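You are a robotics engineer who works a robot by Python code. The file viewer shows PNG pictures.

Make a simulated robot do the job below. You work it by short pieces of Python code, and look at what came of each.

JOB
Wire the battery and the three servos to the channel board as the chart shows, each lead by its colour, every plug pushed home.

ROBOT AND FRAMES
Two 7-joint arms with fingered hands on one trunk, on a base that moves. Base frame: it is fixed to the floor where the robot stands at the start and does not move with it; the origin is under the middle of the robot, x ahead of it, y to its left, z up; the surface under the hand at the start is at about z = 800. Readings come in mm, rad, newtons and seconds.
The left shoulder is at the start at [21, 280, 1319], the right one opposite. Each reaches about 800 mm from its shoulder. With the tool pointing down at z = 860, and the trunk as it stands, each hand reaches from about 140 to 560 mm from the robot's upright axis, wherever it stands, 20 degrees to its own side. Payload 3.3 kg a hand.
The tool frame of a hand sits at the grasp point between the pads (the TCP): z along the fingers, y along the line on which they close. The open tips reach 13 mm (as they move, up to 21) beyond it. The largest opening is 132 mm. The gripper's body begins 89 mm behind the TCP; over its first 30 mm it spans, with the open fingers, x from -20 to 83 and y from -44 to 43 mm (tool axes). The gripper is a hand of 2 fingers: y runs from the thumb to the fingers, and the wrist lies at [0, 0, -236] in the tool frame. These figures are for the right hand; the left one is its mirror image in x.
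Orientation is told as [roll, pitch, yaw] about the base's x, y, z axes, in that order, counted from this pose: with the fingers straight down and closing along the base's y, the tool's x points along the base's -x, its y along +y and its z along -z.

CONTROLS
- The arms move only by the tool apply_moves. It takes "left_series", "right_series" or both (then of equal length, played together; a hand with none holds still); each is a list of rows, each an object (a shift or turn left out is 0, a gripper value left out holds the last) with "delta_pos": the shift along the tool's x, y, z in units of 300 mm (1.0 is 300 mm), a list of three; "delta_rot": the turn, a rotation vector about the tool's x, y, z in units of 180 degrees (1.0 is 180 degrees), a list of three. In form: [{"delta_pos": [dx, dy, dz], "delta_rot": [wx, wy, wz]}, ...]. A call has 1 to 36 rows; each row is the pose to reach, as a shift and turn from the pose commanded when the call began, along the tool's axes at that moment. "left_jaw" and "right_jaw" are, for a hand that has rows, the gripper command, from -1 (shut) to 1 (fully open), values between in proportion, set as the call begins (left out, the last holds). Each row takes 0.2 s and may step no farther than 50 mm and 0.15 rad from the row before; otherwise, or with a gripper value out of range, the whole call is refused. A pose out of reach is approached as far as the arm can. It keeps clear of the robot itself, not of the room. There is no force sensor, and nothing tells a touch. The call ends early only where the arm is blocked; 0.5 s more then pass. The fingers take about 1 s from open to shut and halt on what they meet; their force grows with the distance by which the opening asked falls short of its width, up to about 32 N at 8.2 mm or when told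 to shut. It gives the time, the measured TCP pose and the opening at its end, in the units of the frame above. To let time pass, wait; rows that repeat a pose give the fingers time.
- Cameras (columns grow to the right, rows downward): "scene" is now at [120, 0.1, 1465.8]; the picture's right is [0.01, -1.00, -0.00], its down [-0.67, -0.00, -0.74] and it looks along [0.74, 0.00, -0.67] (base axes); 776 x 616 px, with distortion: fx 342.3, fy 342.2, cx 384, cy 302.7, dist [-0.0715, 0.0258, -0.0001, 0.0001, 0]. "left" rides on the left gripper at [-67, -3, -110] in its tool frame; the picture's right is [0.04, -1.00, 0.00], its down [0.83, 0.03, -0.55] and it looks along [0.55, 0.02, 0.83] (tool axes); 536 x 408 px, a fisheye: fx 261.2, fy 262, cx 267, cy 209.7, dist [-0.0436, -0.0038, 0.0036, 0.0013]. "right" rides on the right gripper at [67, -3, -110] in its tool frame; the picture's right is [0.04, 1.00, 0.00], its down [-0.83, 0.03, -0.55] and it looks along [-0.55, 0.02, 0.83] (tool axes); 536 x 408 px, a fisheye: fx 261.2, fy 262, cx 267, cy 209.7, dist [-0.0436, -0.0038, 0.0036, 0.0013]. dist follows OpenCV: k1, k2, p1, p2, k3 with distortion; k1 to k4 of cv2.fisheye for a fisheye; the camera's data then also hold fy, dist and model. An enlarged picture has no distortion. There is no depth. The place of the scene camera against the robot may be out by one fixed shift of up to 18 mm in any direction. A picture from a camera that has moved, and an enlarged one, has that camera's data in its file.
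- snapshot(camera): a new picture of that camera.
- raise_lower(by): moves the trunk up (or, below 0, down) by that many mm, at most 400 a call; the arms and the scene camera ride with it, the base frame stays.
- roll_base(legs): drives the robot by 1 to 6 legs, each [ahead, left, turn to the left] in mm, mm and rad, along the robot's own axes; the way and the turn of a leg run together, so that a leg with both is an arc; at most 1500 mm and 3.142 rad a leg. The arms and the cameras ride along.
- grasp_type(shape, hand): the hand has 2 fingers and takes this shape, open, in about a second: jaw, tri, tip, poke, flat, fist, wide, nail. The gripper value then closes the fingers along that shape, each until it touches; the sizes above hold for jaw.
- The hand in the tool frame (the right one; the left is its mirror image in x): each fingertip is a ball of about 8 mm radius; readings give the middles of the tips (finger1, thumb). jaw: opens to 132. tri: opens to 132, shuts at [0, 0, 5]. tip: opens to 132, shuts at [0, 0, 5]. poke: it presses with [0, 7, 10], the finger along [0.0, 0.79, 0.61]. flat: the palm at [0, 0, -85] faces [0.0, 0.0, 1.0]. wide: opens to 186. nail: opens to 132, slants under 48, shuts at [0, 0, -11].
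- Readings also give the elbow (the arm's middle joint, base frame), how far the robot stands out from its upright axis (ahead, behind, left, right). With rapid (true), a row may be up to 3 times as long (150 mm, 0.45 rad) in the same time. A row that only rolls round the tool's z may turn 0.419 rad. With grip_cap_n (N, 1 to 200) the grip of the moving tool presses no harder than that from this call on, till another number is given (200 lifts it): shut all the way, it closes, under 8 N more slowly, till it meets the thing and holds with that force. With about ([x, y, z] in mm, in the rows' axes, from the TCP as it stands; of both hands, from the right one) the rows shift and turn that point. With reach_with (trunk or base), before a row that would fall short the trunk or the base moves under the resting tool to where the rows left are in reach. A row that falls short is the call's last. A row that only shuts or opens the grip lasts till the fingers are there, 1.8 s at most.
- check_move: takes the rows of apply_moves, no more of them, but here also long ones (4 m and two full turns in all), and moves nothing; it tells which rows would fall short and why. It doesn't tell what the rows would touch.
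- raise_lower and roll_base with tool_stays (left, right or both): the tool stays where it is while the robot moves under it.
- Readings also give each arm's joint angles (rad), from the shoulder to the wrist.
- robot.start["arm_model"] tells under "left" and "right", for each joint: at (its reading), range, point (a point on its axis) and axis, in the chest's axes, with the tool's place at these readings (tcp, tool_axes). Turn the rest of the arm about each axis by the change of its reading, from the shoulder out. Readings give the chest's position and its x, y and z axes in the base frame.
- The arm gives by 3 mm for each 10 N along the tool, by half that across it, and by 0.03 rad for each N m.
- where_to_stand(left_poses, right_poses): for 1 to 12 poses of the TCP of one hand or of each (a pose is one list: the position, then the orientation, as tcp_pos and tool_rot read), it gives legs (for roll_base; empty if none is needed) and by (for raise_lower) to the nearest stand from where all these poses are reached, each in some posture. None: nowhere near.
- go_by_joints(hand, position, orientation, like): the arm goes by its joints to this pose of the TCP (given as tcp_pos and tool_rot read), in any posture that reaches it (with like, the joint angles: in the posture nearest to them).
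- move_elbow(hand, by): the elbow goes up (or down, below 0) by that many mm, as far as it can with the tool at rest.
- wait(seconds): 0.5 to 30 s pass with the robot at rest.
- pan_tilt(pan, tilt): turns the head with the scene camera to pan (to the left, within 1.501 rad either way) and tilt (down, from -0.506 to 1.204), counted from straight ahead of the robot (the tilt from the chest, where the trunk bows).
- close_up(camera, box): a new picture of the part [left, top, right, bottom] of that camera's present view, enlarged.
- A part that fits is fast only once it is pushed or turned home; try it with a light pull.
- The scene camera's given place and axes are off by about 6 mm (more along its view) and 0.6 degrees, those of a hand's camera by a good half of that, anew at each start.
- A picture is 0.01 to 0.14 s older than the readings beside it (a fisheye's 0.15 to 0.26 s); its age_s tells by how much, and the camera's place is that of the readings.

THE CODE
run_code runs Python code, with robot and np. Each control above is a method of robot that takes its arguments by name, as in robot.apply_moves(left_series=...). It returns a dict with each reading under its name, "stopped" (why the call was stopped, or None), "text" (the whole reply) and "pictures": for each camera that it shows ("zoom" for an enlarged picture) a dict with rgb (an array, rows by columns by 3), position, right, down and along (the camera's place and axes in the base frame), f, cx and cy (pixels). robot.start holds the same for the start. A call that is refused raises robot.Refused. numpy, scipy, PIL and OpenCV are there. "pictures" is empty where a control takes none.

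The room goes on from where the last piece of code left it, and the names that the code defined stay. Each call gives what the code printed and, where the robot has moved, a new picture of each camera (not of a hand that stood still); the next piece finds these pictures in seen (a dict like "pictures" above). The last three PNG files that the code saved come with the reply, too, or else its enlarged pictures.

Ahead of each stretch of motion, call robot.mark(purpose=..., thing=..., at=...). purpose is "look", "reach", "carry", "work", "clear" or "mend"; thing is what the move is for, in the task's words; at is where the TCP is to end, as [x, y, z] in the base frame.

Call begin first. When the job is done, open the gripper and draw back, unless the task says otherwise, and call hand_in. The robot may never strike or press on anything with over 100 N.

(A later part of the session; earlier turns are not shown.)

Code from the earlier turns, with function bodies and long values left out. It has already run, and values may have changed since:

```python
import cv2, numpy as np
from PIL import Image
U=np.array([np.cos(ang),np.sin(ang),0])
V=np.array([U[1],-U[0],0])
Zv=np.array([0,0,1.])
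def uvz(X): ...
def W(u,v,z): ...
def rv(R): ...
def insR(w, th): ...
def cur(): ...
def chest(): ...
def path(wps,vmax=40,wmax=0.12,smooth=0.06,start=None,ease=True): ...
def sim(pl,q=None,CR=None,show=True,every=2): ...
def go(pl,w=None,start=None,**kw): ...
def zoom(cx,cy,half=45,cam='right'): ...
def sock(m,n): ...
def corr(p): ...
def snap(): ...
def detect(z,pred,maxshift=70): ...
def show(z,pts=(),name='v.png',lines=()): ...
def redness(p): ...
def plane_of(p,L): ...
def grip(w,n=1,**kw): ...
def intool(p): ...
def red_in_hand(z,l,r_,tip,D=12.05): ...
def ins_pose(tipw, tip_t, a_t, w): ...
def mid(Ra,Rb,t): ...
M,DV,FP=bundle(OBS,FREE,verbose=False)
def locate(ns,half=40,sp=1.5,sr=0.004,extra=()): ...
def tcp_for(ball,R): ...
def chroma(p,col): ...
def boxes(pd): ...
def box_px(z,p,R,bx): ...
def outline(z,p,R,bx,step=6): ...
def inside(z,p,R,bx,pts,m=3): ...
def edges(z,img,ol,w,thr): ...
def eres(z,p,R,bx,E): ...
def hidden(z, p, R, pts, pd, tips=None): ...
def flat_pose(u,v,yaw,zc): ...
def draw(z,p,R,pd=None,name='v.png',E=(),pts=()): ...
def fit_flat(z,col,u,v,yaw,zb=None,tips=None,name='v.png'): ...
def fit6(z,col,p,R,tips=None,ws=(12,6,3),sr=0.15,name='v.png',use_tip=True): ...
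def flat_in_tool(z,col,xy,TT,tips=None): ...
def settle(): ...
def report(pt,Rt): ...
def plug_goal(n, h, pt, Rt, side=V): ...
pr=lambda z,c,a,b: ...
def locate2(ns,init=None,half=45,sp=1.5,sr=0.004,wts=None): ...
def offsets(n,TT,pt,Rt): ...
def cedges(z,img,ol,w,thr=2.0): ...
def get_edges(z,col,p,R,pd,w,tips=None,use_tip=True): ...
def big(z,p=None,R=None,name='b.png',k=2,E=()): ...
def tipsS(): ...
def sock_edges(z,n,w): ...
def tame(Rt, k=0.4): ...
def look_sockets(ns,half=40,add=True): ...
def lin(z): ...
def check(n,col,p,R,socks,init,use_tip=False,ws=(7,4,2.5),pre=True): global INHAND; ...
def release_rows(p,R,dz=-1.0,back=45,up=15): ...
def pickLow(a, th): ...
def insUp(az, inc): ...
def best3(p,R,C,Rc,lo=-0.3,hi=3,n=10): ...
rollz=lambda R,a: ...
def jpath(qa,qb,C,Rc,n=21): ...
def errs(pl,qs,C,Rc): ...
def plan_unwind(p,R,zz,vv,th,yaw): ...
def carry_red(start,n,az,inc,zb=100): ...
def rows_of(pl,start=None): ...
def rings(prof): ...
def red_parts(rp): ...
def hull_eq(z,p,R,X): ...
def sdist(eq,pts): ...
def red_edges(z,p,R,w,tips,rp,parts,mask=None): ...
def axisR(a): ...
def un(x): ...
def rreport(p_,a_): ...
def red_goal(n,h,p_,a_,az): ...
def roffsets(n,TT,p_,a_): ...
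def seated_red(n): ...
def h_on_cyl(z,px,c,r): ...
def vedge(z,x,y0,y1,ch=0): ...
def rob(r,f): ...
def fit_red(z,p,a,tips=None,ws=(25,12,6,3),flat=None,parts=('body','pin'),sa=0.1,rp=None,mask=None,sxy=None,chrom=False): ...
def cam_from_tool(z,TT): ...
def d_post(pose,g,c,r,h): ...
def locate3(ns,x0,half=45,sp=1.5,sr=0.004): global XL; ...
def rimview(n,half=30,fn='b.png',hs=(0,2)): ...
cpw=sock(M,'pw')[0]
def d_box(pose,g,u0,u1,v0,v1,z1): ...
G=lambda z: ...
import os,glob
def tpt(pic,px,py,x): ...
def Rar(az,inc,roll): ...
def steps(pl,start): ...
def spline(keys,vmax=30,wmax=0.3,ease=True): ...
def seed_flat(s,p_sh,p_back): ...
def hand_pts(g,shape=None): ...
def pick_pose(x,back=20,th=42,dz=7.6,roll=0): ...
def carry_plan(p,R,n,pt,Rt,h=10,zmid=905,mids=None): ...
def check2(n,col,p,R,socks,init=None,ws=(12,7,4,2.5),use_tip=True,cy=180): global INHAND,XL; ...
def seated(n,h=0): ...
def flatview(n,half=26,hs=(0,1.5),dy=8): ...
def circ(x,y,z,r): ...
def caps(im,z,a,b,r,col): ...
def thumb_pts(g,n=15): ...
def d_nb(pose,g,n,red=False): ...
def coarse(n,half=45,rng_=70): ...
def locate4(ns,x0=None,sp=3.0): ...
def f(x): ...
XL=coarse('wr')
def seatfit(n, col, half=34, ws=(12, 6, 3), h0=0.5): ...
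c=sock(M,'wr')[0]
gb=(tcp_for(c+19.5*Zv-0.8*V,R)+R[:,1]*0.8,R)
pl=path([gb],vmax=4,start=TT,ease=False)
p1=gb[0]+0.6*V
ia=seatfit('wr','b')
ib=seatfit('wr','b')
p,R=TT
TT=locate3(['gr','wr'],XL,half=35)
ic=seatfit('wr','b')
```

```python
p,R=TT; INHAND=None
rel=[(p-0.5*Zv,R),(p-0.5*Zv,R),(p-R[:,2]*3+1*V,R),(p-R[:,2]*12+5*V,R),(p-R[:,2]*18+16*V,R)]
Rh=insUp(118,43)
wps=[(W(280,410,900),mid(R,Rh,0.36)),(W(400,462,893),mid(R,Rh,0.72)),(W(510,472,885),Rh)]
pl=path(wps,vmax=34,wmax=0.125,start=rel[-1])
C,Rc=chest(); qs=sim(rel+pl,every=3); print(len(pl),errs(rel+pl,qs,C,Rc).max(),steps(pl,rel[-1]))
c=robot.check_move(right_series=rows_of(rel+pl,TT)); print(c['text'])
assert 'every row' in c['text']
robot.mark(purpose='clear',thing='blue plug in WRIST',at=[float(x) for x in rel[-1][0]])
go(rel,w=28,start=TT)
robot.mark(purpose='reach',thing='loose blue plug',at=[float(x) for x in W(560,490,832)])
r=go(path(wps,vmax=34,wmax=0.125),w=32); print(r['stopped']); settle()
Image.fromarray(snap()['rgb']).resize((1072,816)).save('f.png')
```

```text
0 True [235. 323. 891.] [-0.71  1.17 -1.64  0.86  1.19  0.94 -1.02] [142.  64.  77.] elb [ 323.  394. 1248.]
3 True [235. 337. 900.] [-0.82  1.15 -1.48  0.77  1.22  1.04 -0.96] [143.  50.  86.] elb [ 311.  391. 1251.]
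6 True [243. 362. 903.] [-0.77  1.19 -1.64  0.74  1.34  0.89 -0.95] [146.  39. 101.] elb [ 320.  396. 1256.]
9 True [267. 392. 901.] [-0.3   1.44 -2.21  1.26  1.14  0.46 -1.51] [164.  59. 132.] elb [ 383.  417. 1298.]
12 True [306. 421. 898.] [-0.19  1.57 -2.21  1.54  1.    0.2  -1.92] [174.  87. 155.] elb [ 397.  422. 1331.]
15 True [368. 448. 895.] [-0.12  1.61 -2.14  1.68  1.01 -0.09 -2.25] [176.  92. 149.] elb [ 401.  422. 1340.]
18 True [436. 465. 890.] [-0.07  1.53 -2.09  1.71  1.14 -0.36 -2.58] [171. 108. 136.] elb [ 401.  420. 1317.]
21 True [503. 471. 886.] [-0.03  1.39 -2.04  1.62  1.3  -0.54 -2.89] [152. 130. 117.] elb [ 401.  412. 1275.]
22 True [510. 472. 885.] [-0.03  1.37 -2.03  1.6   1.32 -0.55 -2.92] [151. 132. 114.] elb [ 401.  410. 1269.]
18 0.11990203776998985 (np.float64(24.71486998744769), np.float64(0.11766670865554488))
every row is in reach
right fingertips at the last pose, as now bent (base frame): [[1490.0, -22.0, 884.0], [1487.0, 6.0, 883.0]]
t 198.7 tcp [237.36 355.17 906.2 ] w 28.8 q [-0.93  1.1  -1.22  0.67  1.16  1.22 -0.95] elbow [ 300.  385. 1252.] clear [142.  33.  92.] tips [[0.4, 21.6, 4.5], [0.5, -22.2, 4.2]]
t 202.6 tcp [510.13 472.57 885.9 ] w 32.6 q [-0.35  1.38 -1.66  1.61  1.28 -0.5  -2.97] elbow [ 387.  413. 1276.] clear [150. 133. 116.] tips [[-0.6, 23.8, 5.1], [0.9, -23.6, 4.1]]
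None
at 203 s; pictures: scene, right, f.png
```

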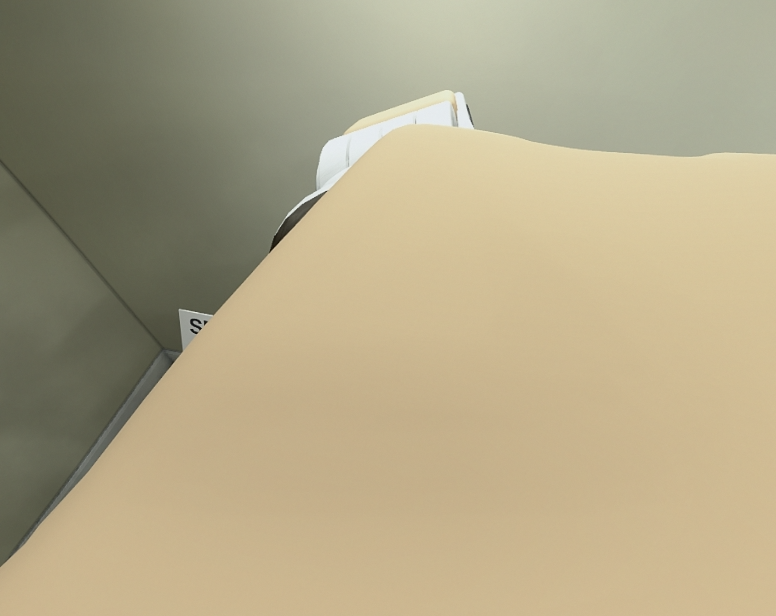

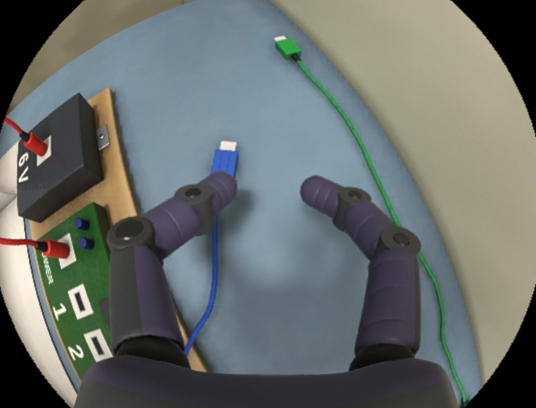

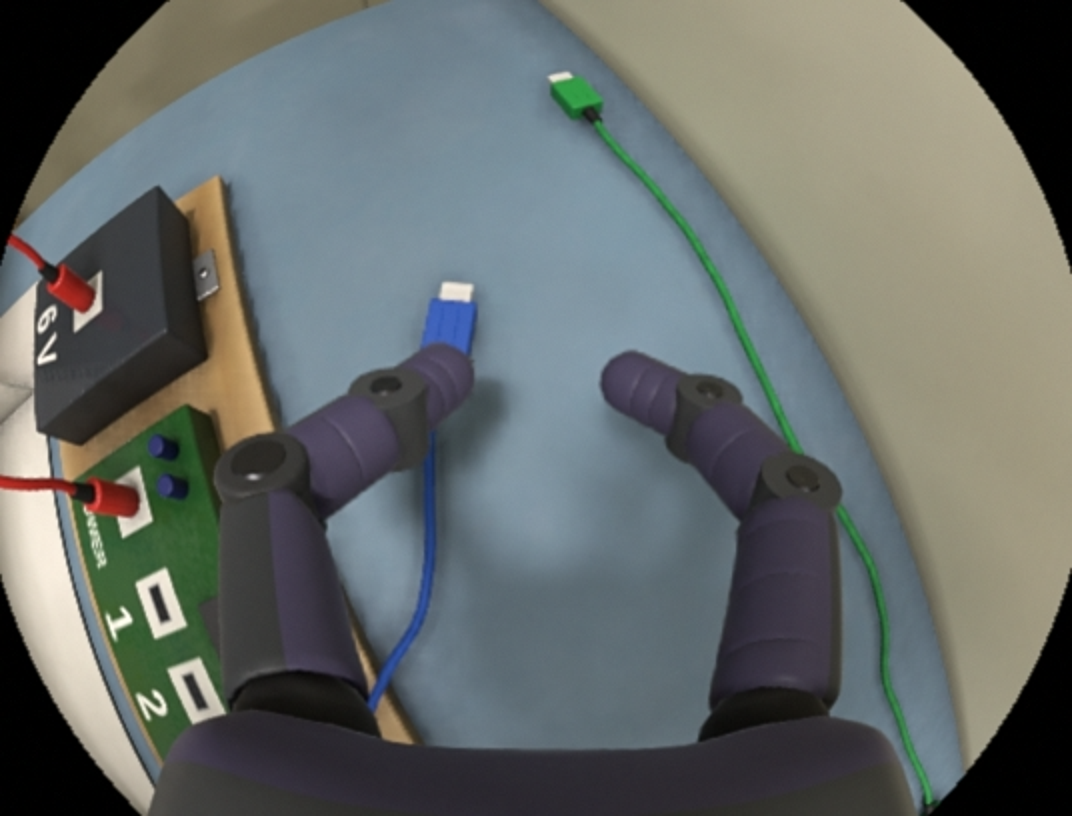

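```python
T_=cur(); s=cam_from_tool(snap(),T_)
tipsW=[(T_[0]+T_[1]@b_,r_+1) for b_,r_ in tipsS()]
zb_=cam_from_tool(zoom(226,160,35),T_); xb=fit_flat(zb_,'b',*seed_flat(s,(227,149.5),(223,175)),zb=820.2,tips=tipsW,name='s.png')
g=pick_pose(xb,19,42,dz=7.6); pre=(g[0]+17*Zv-g[1][:,2]*4,g[1])
pl=path([pre],vmax=18)
c=robot.check_move(right_series=rows_of(pl+[g])); print(c['text']); assert 'every row' in c['text']
go(pl); settle()
zb_=cam_from_tool(zoom(266,190,48),cur()); xb=fit_flat(zb_,'b',*xb[:3],zb=xb[3])
```

```text
flat plug [569.72 469.43] yaw 32.7 bottom 819.79 n 135 54 med 0.34
every row is in reach
right fingertips at the last pose, as now bent (base frame): [[1513.0, 0.0, 827.0], [1512.0, 48.0, 828.0]]
t 205.2 tcp [547.98 455.77 849.7 ] w 32.6 q [-0.24  1.28 -1.57  1.58  1.12 -0.62 -2.97] elbow [ 392.  398. 1244.] clear [120. 146.  80.] tips [[-0.6, 23.8, 5.1], [0.9, -23.6, 4.1]]
flat plug [568.29 468.86] yaw 32.8 bottom 819.23 n 159 52 med 0.26
at 206 s; pictures: scene, right, s.png, v.png
```

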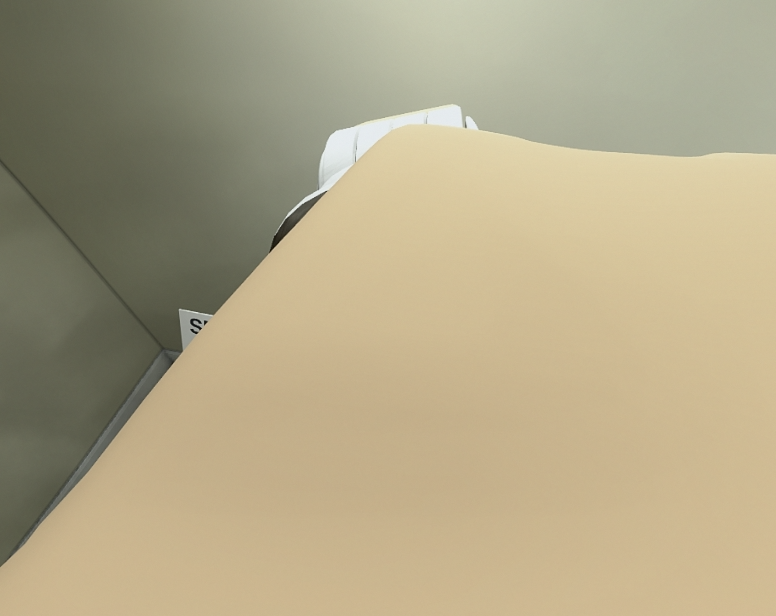

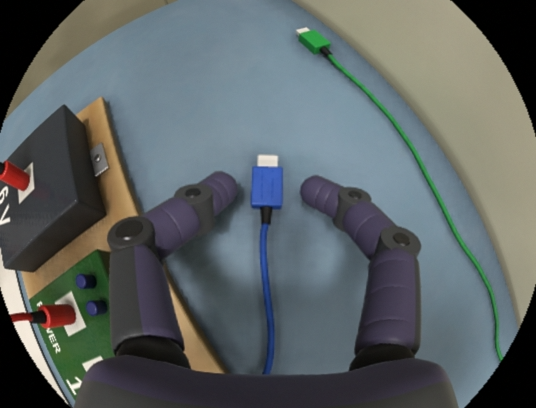

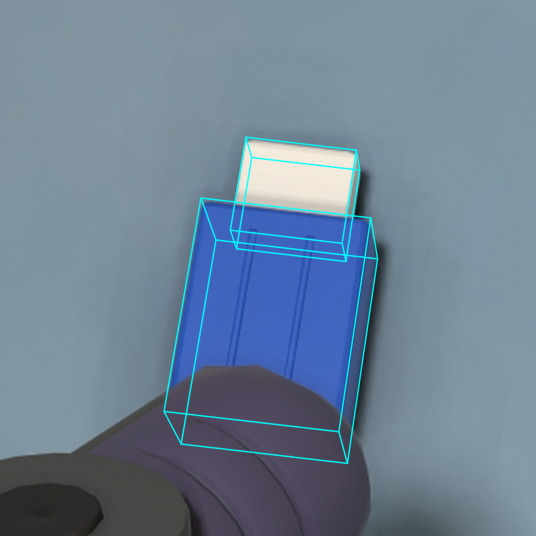

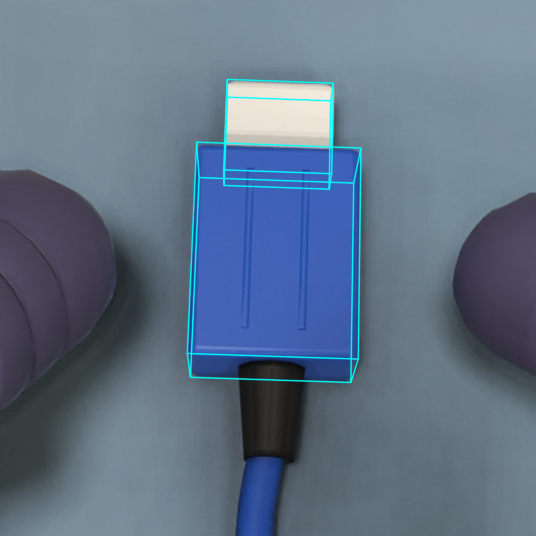

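```python
g=pick_pose(xb,18.5,42,dz=6.8); g=(g[0]+g[1][:,1]*0.8,g[1])
pl=path([g],vmax=9); c=robot.check_move(right_series=rows_of(pl)); assert 'every row' in c['text'],c['text']
r=go(pl,w=25); print(r['stopped'])
grip(0,n=6,grip_cap_n=10)
zb_=zoom(266,185,48)
p,R=flat_pose(*xb[:3],xb[3]+5); T_=cur()
pt,Rt=fit6(intool(zb_),'b',T_[1].T@(p-T_[0]),T_[1].T@R,tipsS(),ws=(25,18,9,5,2.5),sr=0.03); report(pt,Rt)
cm=g; p,R=cm
lift=[(p+d*Zv,R) for d in (3,9,17,25)]
robot.mark(purpose='carry',thing='blue plug to channel 1',at=[float(x) for x in plug_goal('c1',0,pt,Rt)[0]])
go(lift,start=cm)
zb_=zoom(266,185,48)
pt1,Rt1=fit6(intool(zb_),'b',pt,Rt,tipsS(),ws=(25,18,9,5,2.5),sr=0.1); report(pt1,Rt1)
pl=path(carry_plan(lift[-1][0],R,'c1',pt1,Rt1,h=11,mids=[(515,400,890)]),vmax=26,wmax=0.125,start=lift[-1])
qs=sim(pl,every=3); print(len(pl),errs(pl,qs,*chest()).max())
print([(uvz(x[0]+x[1]@(pt+9*Rt[:,0]))).round() for x in pl][::2])
print([round(d_post(x,15.5,cpw,4,150)) for x in pl],[round(d_post(x,15.5,cpw,6.2,25)) for x in pl])
print(robot.check_move(right_series=rows_of(pl,lift[-1]))['text'])
```

```text
t 207.2 tcp [550.39 457.57 833.3 ] w 24.5 q [-0.23  1.23 -1.56  1.49  1.08 -0.61 -2.93] elbow [ 389.  391. 1229.] clear [121. 151.  61.] tips [[0.7, 21.3, 5.2], [-0.7, -19.9, 4.4]]
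None
t 208.5 tcp [550.61 457.24 831.7 ] w 14.4 q [-0.23  1.23 -1.55  1.49  1.08 -0.6  -2.93] elbow [ 389.  391. 1229.] clear [121. 151.  61.] tips [[-0.2, 12.8, 5.5], [-0.3, -15.5, 5.2]]
fit6 n 112 57 med 0.33
ball in plug axes [-18.54   0.86   4.3 ] tilt 40.6 width axis in tool [ 0.   -1.    0.04]
t 209.8 tcp [549.61 457.67 854.3 ] w 14.2 q [-0.24  1.3  -1.56  1.61  1.12 -0.63 -2.98] elbow [ 393.  399. 1250.] clear [121. 144.  84.] tips [[-0.2, 14.8, 5.1], [0.5, -16.1, 3.9]]
fit6 n 125 57 med 0.18
ball in plug axes [-19.08   0.69   4.75] tilt 41.2 width axis in tool [-0.   -1.   -0.01]
0 True [548. 455. 856.] [-0.22  1.33 -1.55  1.64  1.06 -0.63 -2.94] [122. 141.  86.] elb [ 395.  407. 1257.]
3 True [536. 436. 868.] [-0.15  1.58 -1.5   1.87  0.62 -0.55 -2.52] [133. 127. 113.] elb [ 415.  421. 1325.]
6 True [524. 415. 881.] [-0.07  1.75 -1.4   1.91  0.19 -0.26 -2.09] [161. 125. 137.] elb [ 423.  420. 1374.]
9 True [514. 390. 893.] [-0.03  1.79 -1.31  1.81 -0.07  0.15 -1.81] [184. 117. 150.] elb [ 425.  419. 1387.]
12 True [510. 360. 903.] [-0.01  1.72 -1.23  1.63 -0.24  0.55 -1.63] [181.  93. 131.] elb [ 427.  420. 1368.]
15 True [507. 331. 898.] [ 0.    1.57 -1.17  1.41 -0.41  0.84 -1.57] [172.  75.  98.] elb [ 428.  419. 1325.]
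16 True [507. 327. 895.] [ 0.01  1.54 -1.16  1.38 -0.43  0.87 -1.57] [171.  75.  92.] elb [ 428.  419. 1317.]
17 0.07046342653204679
[array([574., 473., 846.]), array([564., 461., 849.]), array([552., 446., 852.]), array([539., 429., 856.]), array([527., 410., 861.]), array([520., 386., 865.]), array([513., 360., 871.]), array([508., 334., 872.]), array([506., 319., 863.])]
[63, 61, 58, 56, 55, 54, 53, 52, 50, 48, 45, 37, 29, 22, 16, 12, 9] [65, 63, 63, 63, 66, 68, 68, 66, 60, 53, 46, 39, 34, 29, 24, 17, 15]
every row is in reach
right fingertips at the last pose, as now bent (base frame): [[1387.0, 104.0, 891.0], [1414.0, 120.0, 891.0]]
at 210 s; pictures: scene, right, v.png
```

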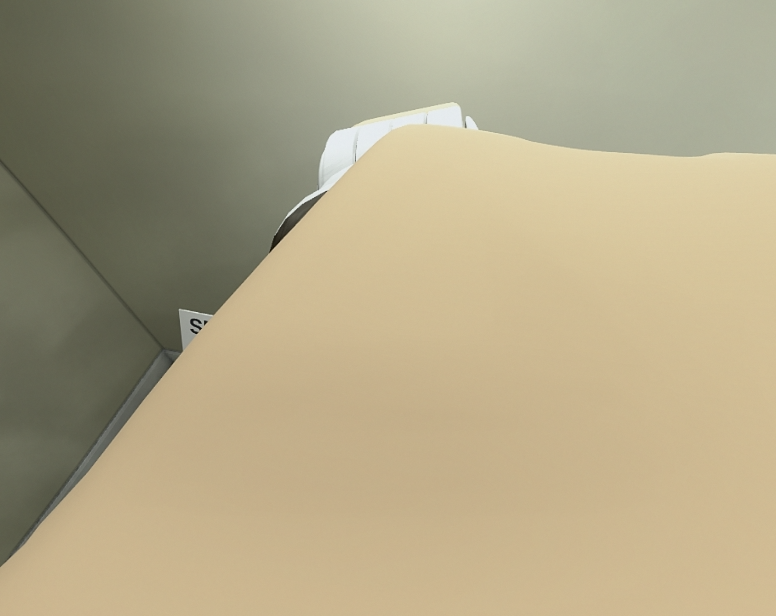

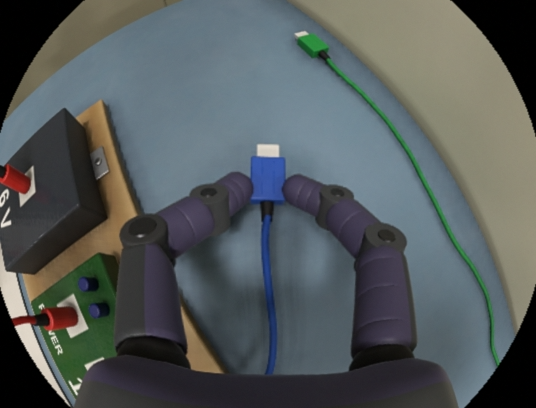

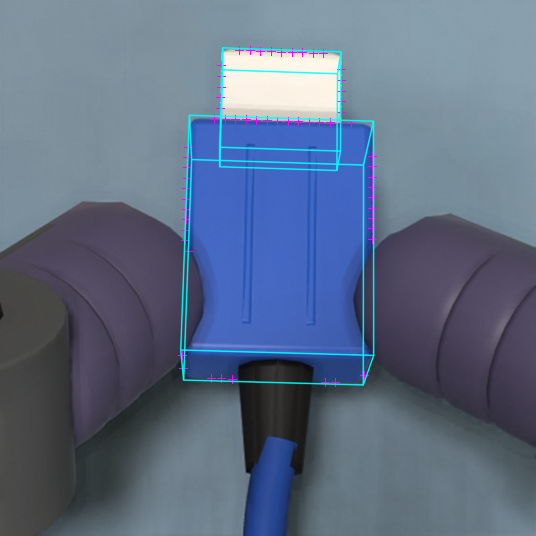

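```python
Image.fromarray(G(zoom(266,200,48))).save('b.png')
```

```text
at 210 s; pictures: b.png
```

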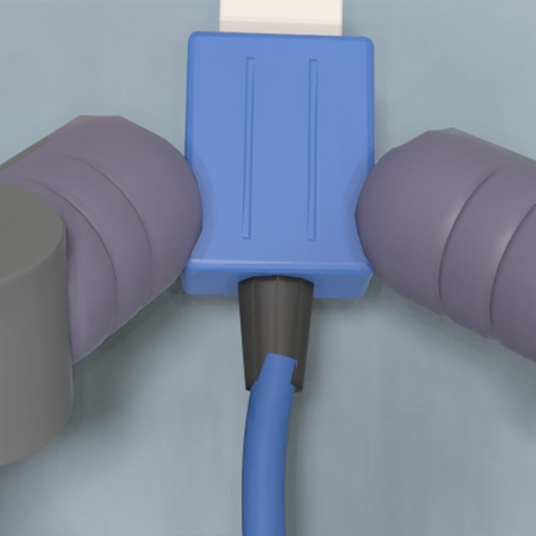

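```python
pt,Rt=pt1,Rt1
r=go(pl,start=lift[-1]); print(r['stopped']); settle()
Image.fromarray(snap()['rgb']).resize((1072,816)).save('f.png')
zb_=zoom(266,180,48)
pt1,Rt1=fit6(intool(zb_),'b',pt,Rt,tipsS(),ws=(25,18,9,5,2.5),sr=0.1); report(pt1,Rt1)
INHAND=(pt1,Rt1)
TT=locate2(['c1','c2','c4'],init=['c1','c2','c4']); XL=list(DV.values())[-1].copy(); offsets('c1',TT,pt1,Rt1)
```

```text
t 213.5 tcp [507.69 327.42 895.7 ] w 13.9 q [-0.04  1.56 -1.15  1.41 -0.37  0.86 -1.55] elbow [ 429.  418. 1324.] clear [171.  76.  93.] tips [[-0.4, 14.5, 5.4], [0.5, -16.1, 3.9]]
None
fit6 n 122 59 med 0.13
ball in plug axes [-18.97   0.71   4.66] tilt 43.5 width axis in tool [-0.   -1.   -0.01]
cam corr [-2.05 -3.96  2.72] mrad [ 4.53  2.03 -1.21] rms px 0.42
true tcp [506.95 324.61 894.51] read [507.61 327.73 895.6 ]
cam corr [-2.32 -3.93  3.23] mrad [ 2.73 -0.41 -2.86] n [224, 215, 164] med 0.24 true tcp [506.93 324.76 894.68] read [507.61 327.73 895.6 ]
tip offset u,v,z [ 0.58 -1.34 10.77] lean deg u,v [0.38 2.57] yaw -0.1
at 214 s; pictures: scene, right, f.png, v.png, s.png
```

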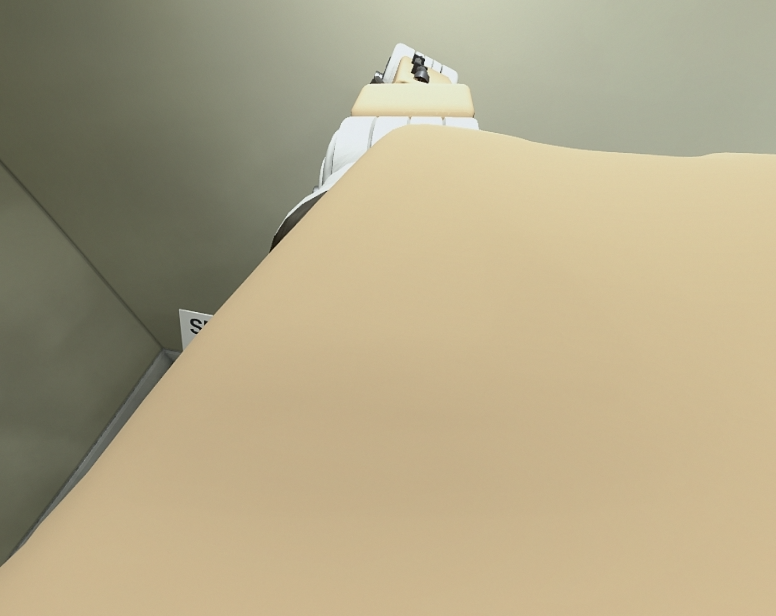

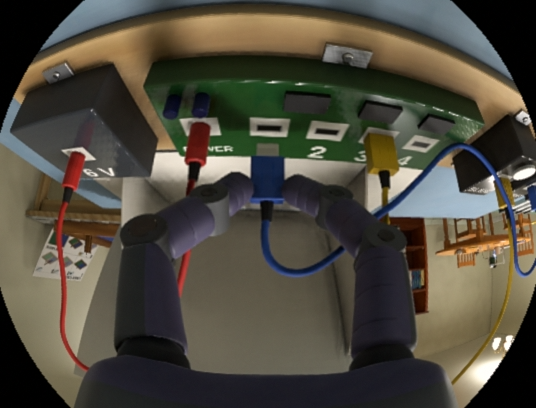

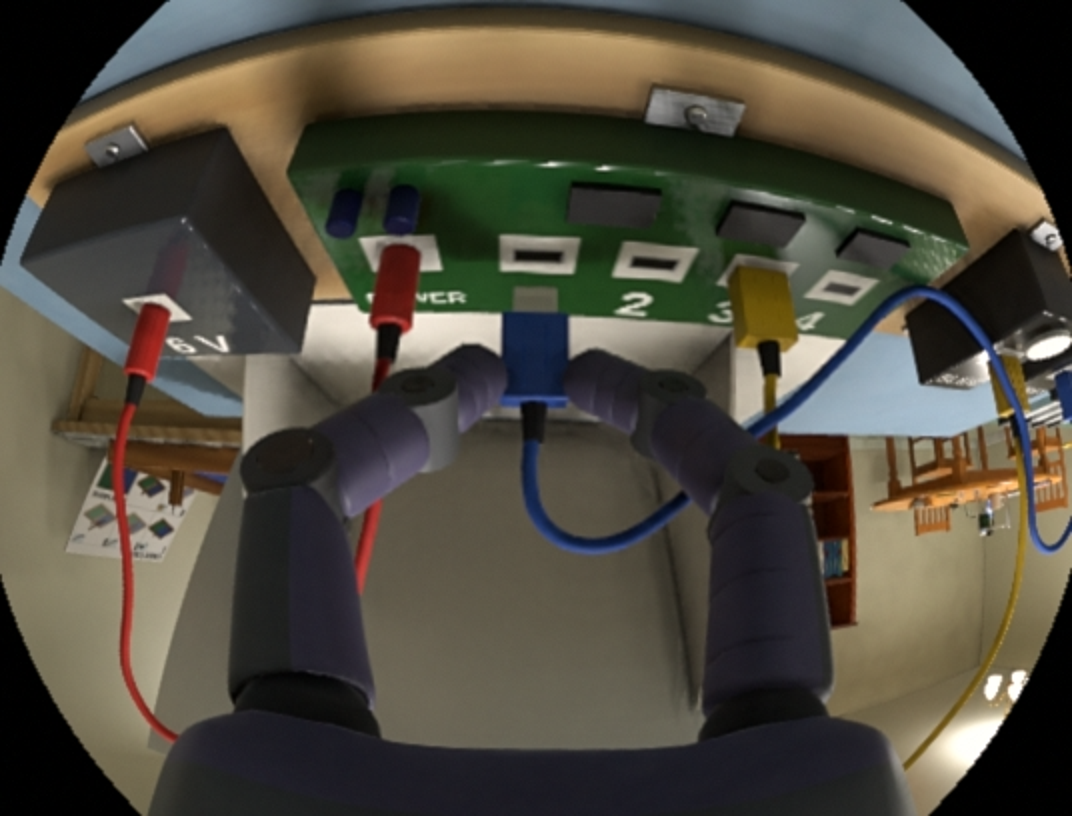

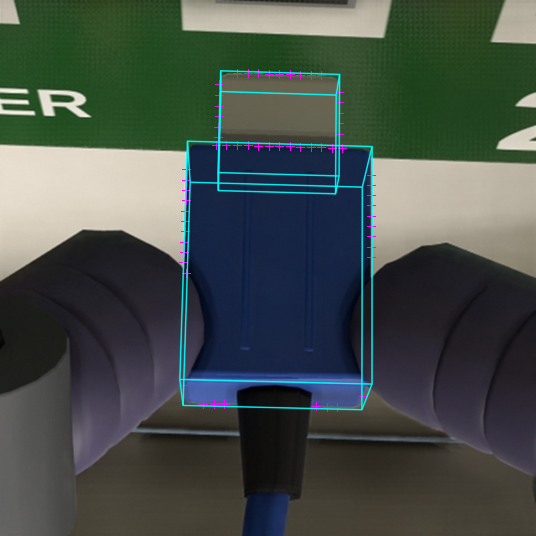

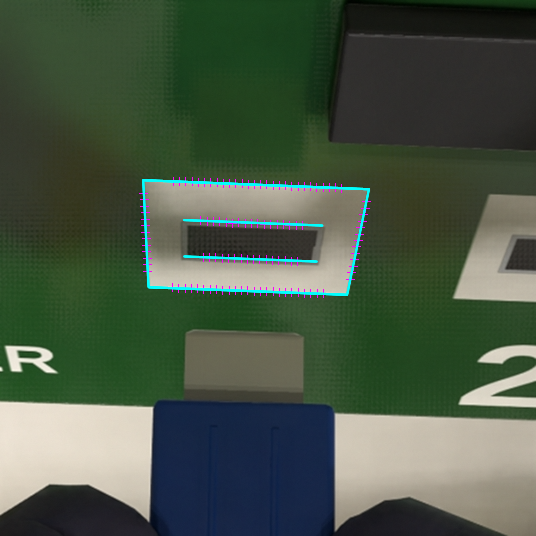

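```python
pt,Rt=pt1,tame(Rt1,0.6)
g=plug_goal('c1',2.4,pt,Rt); g=(g[0]-0.2*V,g[1]); pl=path([g],vmax=4,start=TT,ease=False)
print(d_nb(plug_goal('c1',-9,pt,Rt),15.5,'pw',1))
go(pl+[pl[-1]],w=0,start=TT,grip_cap_n=14); settle()
TT,pt1,Rt1=check2('c1','b',pt,Rt,['c1','c2'])
```

```text
[8.1, 10.0, 11.7]
t 216.0 tcp [506.25 329.82 885.3 ] w 13.5 q [ 0.01  1.48 -1.14  1.27 -0.51  0.94 -1.65] elbow [ 429.  414. 1300.] clear [164.  65.  80.] tips [[-0.4, 14.5, 5.4], [-0.1, -15.9, 4.9]]
fit6 n 121 59 med 0.23
ball in plug axes [-18.74   0.41   4.41] tilt 43.0 width axis in tool [-0.01 -1.    0.02]
cam corr [-1.87 -2.9   2.85] mrad [ 1.38 -1.95 -1.97] n [118, 228] med 0.26 true tcp [506.11 326.95 885.67] read [506.28 329.96 885.3 ]
tip offset u,v,z [-0.98 -0.92  2.01] lean deg u,v [-1.37 -0.56] yaw -1.1
at 216 s; pictures: scene, right, b.png
```

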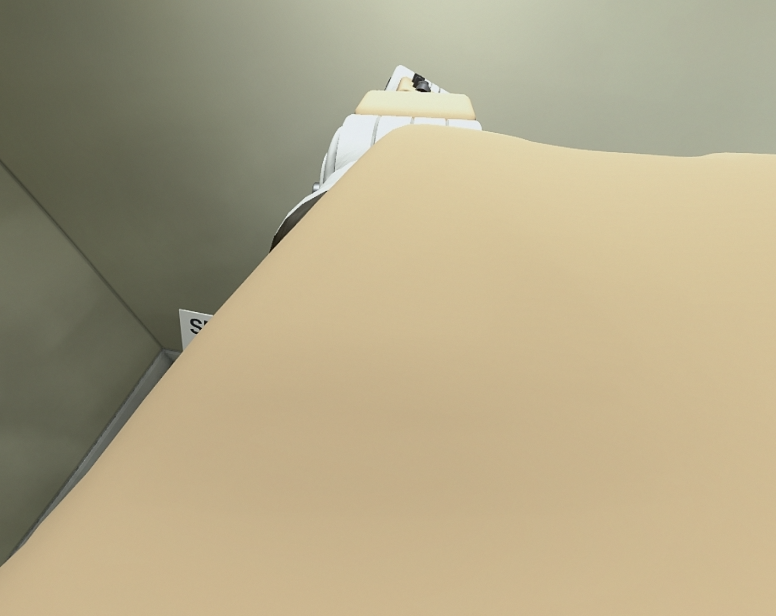

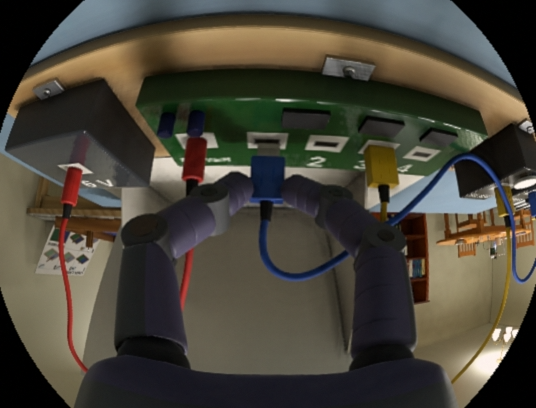

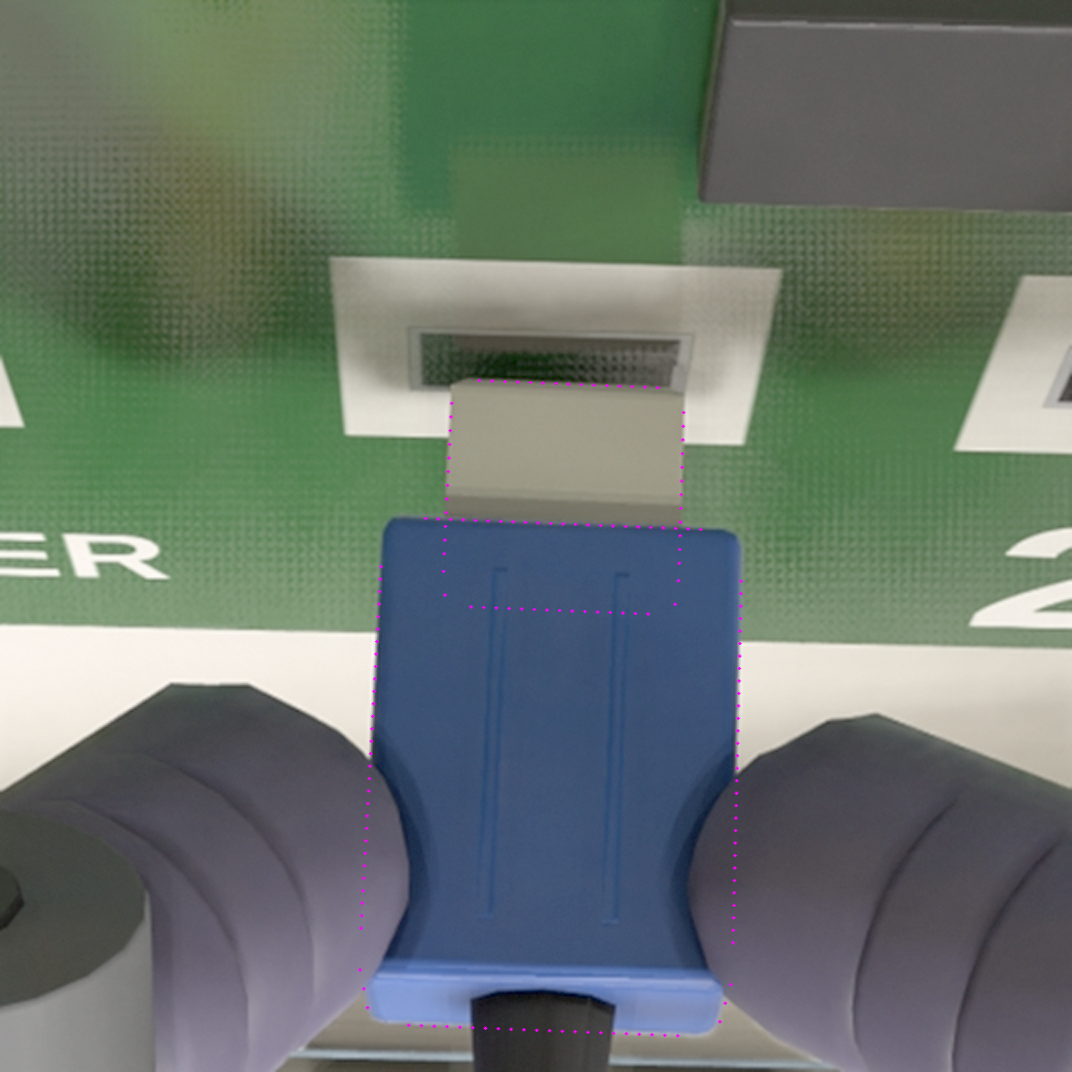

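```python
pt,Rt=pt1,Rt1
p,R=TT; p1=p+0.85*U+0.55*V
pl=[(p1-0.5*Zv,R),(p1-1.9*Zv,R),(p1-4*Zv,R),(p1-6.3*Zv,R),(p1-8.4*Zv,R)]
robot.mark(purpose='work',thing='push the blue plug home in channel 1',at=[float(x) for x in p1-11*Zv])
go(pl,start=TT); settle()
TT,pt1,Rt1=check2('c1','b',pt-0.8*Rt[:,0],Rt,['c1','c2'],use_tip=False,ws=(16,9,4,2.5))
```

```text
t 217.9 tcp [506.6  331.12 879.  ] w 14.1 q [ 0.03  1.45 -1.16  1.22 -0.55  0.95 -1.69] elbow [ 436.  413. 1289.] clear [160.  64.  73.] tips [[-0.4, 14.5, 5.4], [0.7, -15.1, 4.3]]
fit6 n 114 0 med 0.22
ball in plug axes [-17.58   0.54   4.31] tilt 40.1 width axis in tool [-0.01 -1.    0.  ]
cam corr [-1.62 -5.75  2.  ] mrad [ 0.43 -0.36 -2.22] n [65, 43] med 0.2 true tcp [507.13 322.86 879.06] read [506.57 330.98 878.8 ]
tip offset u,v,z [-0.16 -6.09 -2.95] lean deg u,v [-0.84 -3.57] yaw -0.2
at 218 s; pictures: scene, right, b.png
```

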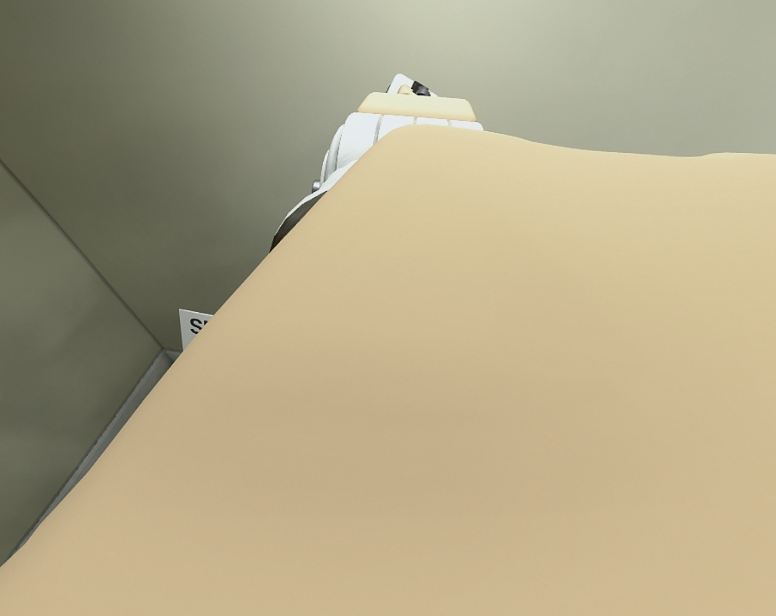

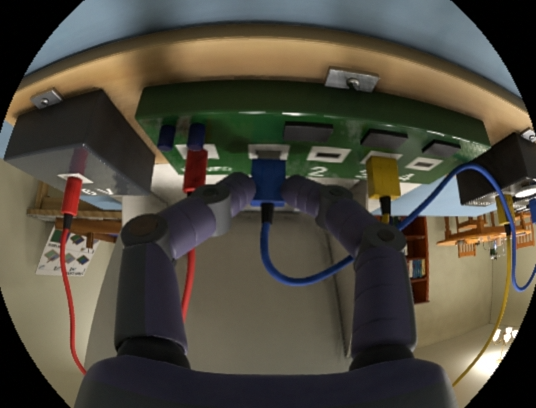

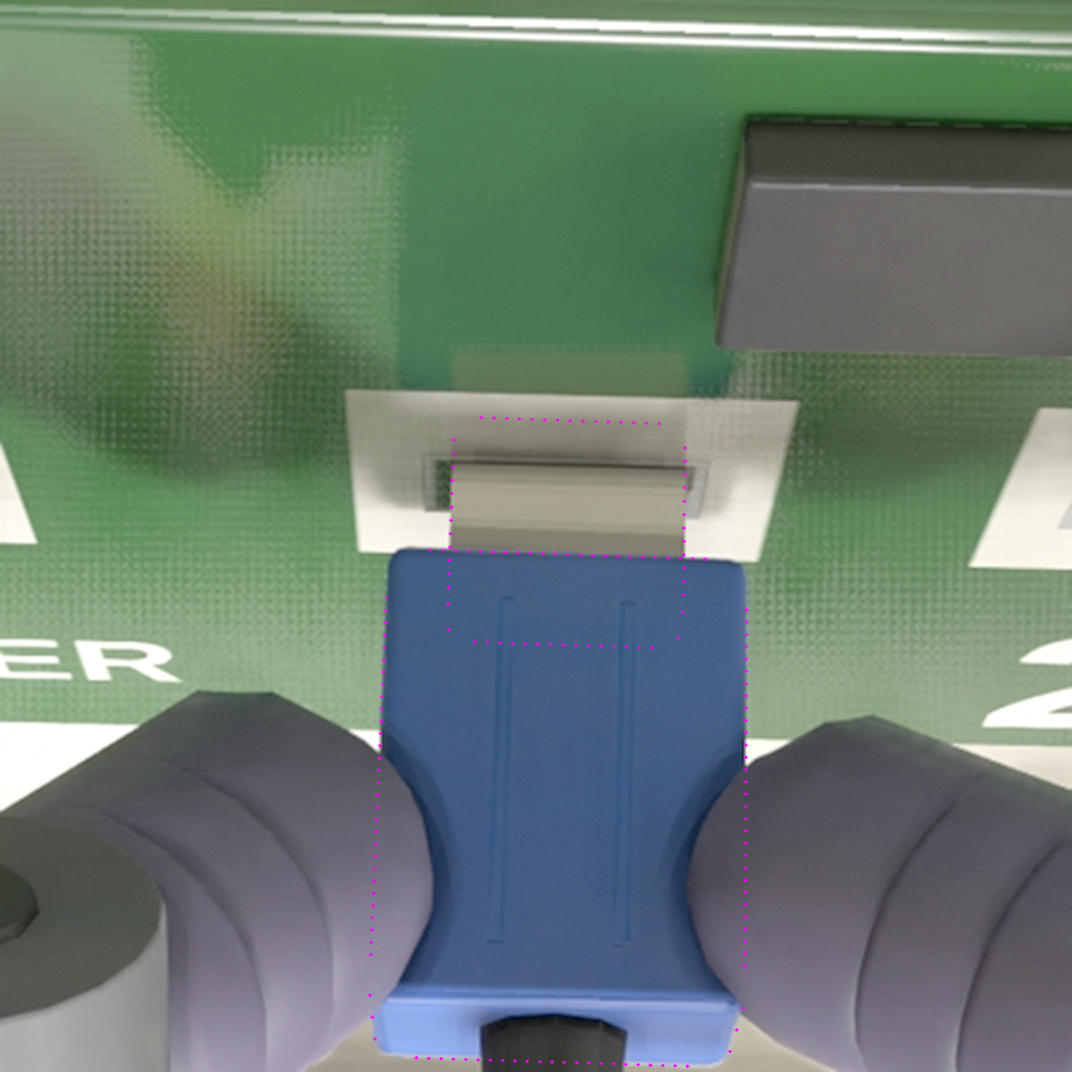

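```python
pt,Rt=pt1,Rt1
TT=locate2(['c1','c2','c4'],init=['c2','c4']); XL=list(DV.values())[-1].copy(); offsets('c1',TT,pt,Rt)
p,R=TT; p1=p-1.3*V-0.3*U
pl=[(p-0.7*V-1.8*Zv,R),(p1-4.2*Zv,R),(p1-6.4*Zv,R),(p1-8.4*Zv,R)]
go(pl,start=TT); settle()
TT=locate2(['c2','c1','c4'],init=['c2','c4']); os.remove('s.png')
ia=seatfit('c1','b'); Image.fromarray(ia).save('b.png')
```

```text
cam corr [-1.49 -0.43  1.94] mrad [ 2.92 -1.7   0.18] rms px 0.15
true tcp [507.05 328.14 879.16] read [506.57 330.98 878.8 ]
cam corr [-1.49 -0.48  2.21] mrad [ 1.49 -3.34  0.46] n [104, 224, 161] med 0.29 true tcp [507.04 328.16 879.17] read [506.57 330.98 878.8 ]
tip offset u,v,z [-0.17 -0.77 -2.85] lean deg u,v [-0.67 -3.52] yaw -0.4
t 219.4 tcp [506.11 329.85 872.9 ] w 14.2 q [ 0.05  1.42 -1.17  1.19 -0.57  0.95 -1.71] elbow [ 433.  409. 1282.] clear [157.  64.  66.] tips [[-0.4, 14.5, 5.4], [0.7, -15.1, 4.3]]
cam corr [-0.06 -2.62  2.67] mrad [ 0.37  0.59 -3.32] rms px 0.17
true tcp [506.74 327.16 872.39] read [506.02 329.8  873.  ]
cam corr [ 0.03 -2.74  2.78] mrad [-0.05 -0.33 -2.02] n [219, 59, 169] med 0.27 true tcp [506.69 327.08 872.4 ] read [506.02 329.8  873.  ]
c1 shoulder u,v,h [-0.14 -0.    0.01] lean deg [-4.3 -2.8  0.1] n 155
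at 220 s; pictures: scene, right, b.png
```

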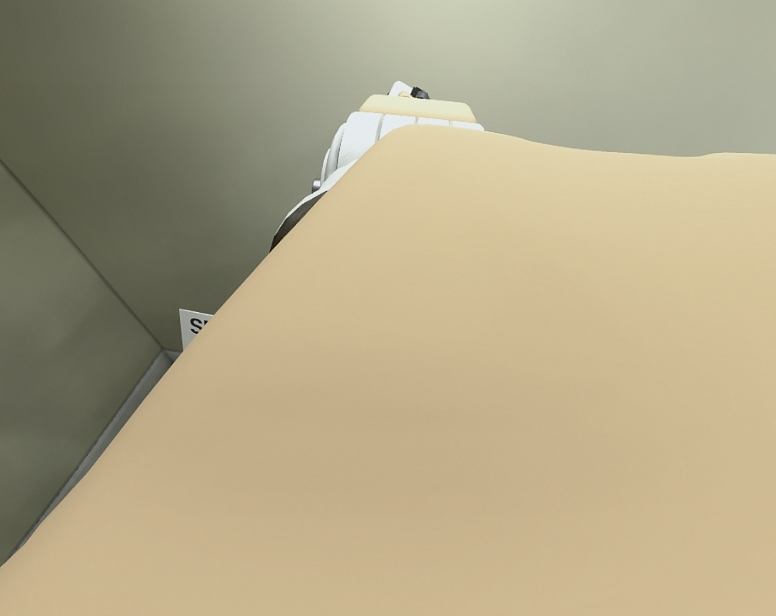

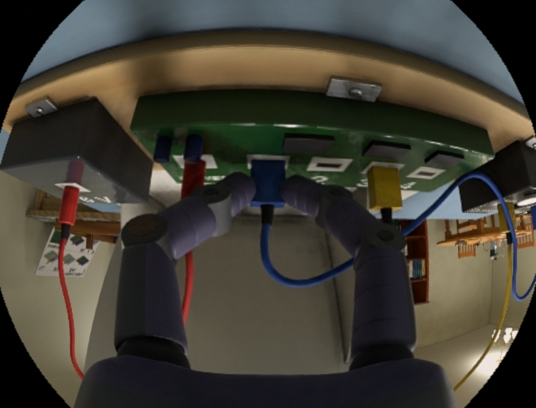

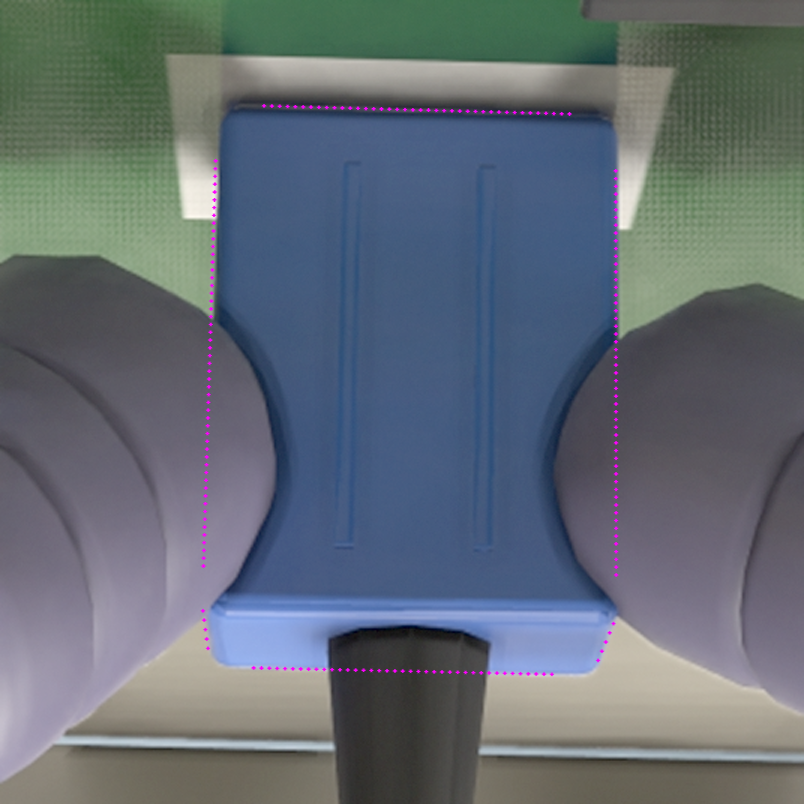

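```python
p,R=TT
go([(p-1.4*Zv,R),(p-1.4*Zv,R)],start=TT); settle()
TT=locate2(['c2','c1','c4'],init=['c2','c4'])
ib=seatfit('c1','b')
p,R=TT
robot.mark(purpose='work',thing='light pull on the blue plug in channel 1',at=[float(x) for x in p+2*Zv])
go([(p+3*Zv,R),(p+6.3*Zv,R)],start=TT); settle()
TT=locate2(['c2','c1','c4'],init=['c2','c4']); os.remove('s.png')
ic=seatfit('c1','b'); Image.fromarray(np.hstack([ib,ic])).save('b.png')
```

```text
t 220.3 tcp [506.28 329.96 872.5 ] w 14.2 q [ 0.07  1.41 -1.18  1.17 -0.58  0.96 -1.72] elbow [ 434.  410. 1282.] clear [157.  63.  67.] tips [[-0.4, 14.5, 5.4], [0.7, -15.1, 4.3]]
cam corr [-0.96 -2.24  2.  ] mrad [ 2.81  0.83 -2.33] rms px 0.19
true tcp [506.95 327.43 871.87] read [506.31 330.1  872.5 ]
cam corr [-0.72 -2.46  2.12] mrad [ 1.5   0.11 -0.47] n [215, 59, 169] med 0.24 true tcp [506.95 327.27 871.79] read [506.31 330.1  872.5 ]
c1 shoulder u,v,h [-0.11 -0.03 -0.03] lean deg [-4.2 -2.7  0.2] n 149
t 221.7 tcp [506.83 330.2  872.7 ] w 13.9 q [ 0.04  1.43 -1.16  1.21 -0.56  0.94 -1.7 ] elbow [ 431.  412. 1287.] clear [158.  65.  68.] tips [[-0.4, 14.5, 5.4], [0.7, -15.1, 4.3]]
cam corr [-1.94 -2.49  2.2 ] mrad [ 3.03 -1.21 -2.47] rms px 0.19
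true tcp [507.03 327.04 873.83] read [506.86 330.34 873.  ]
cam corr [-1.74 -2.69  2.35] mrad [ 1.77 -2.32 -0.72] n [226, 60, 166] med 0.27 true tcp [507.02 326.91 873.78] read [506.86 330.34 873.  ]
c1 shoulder u,v,h [ 0.03 -0.47 -0.12] lean deg [-0.3  0.1 -0.9] n 172
at 222 s; pictures: scene, b.png
```

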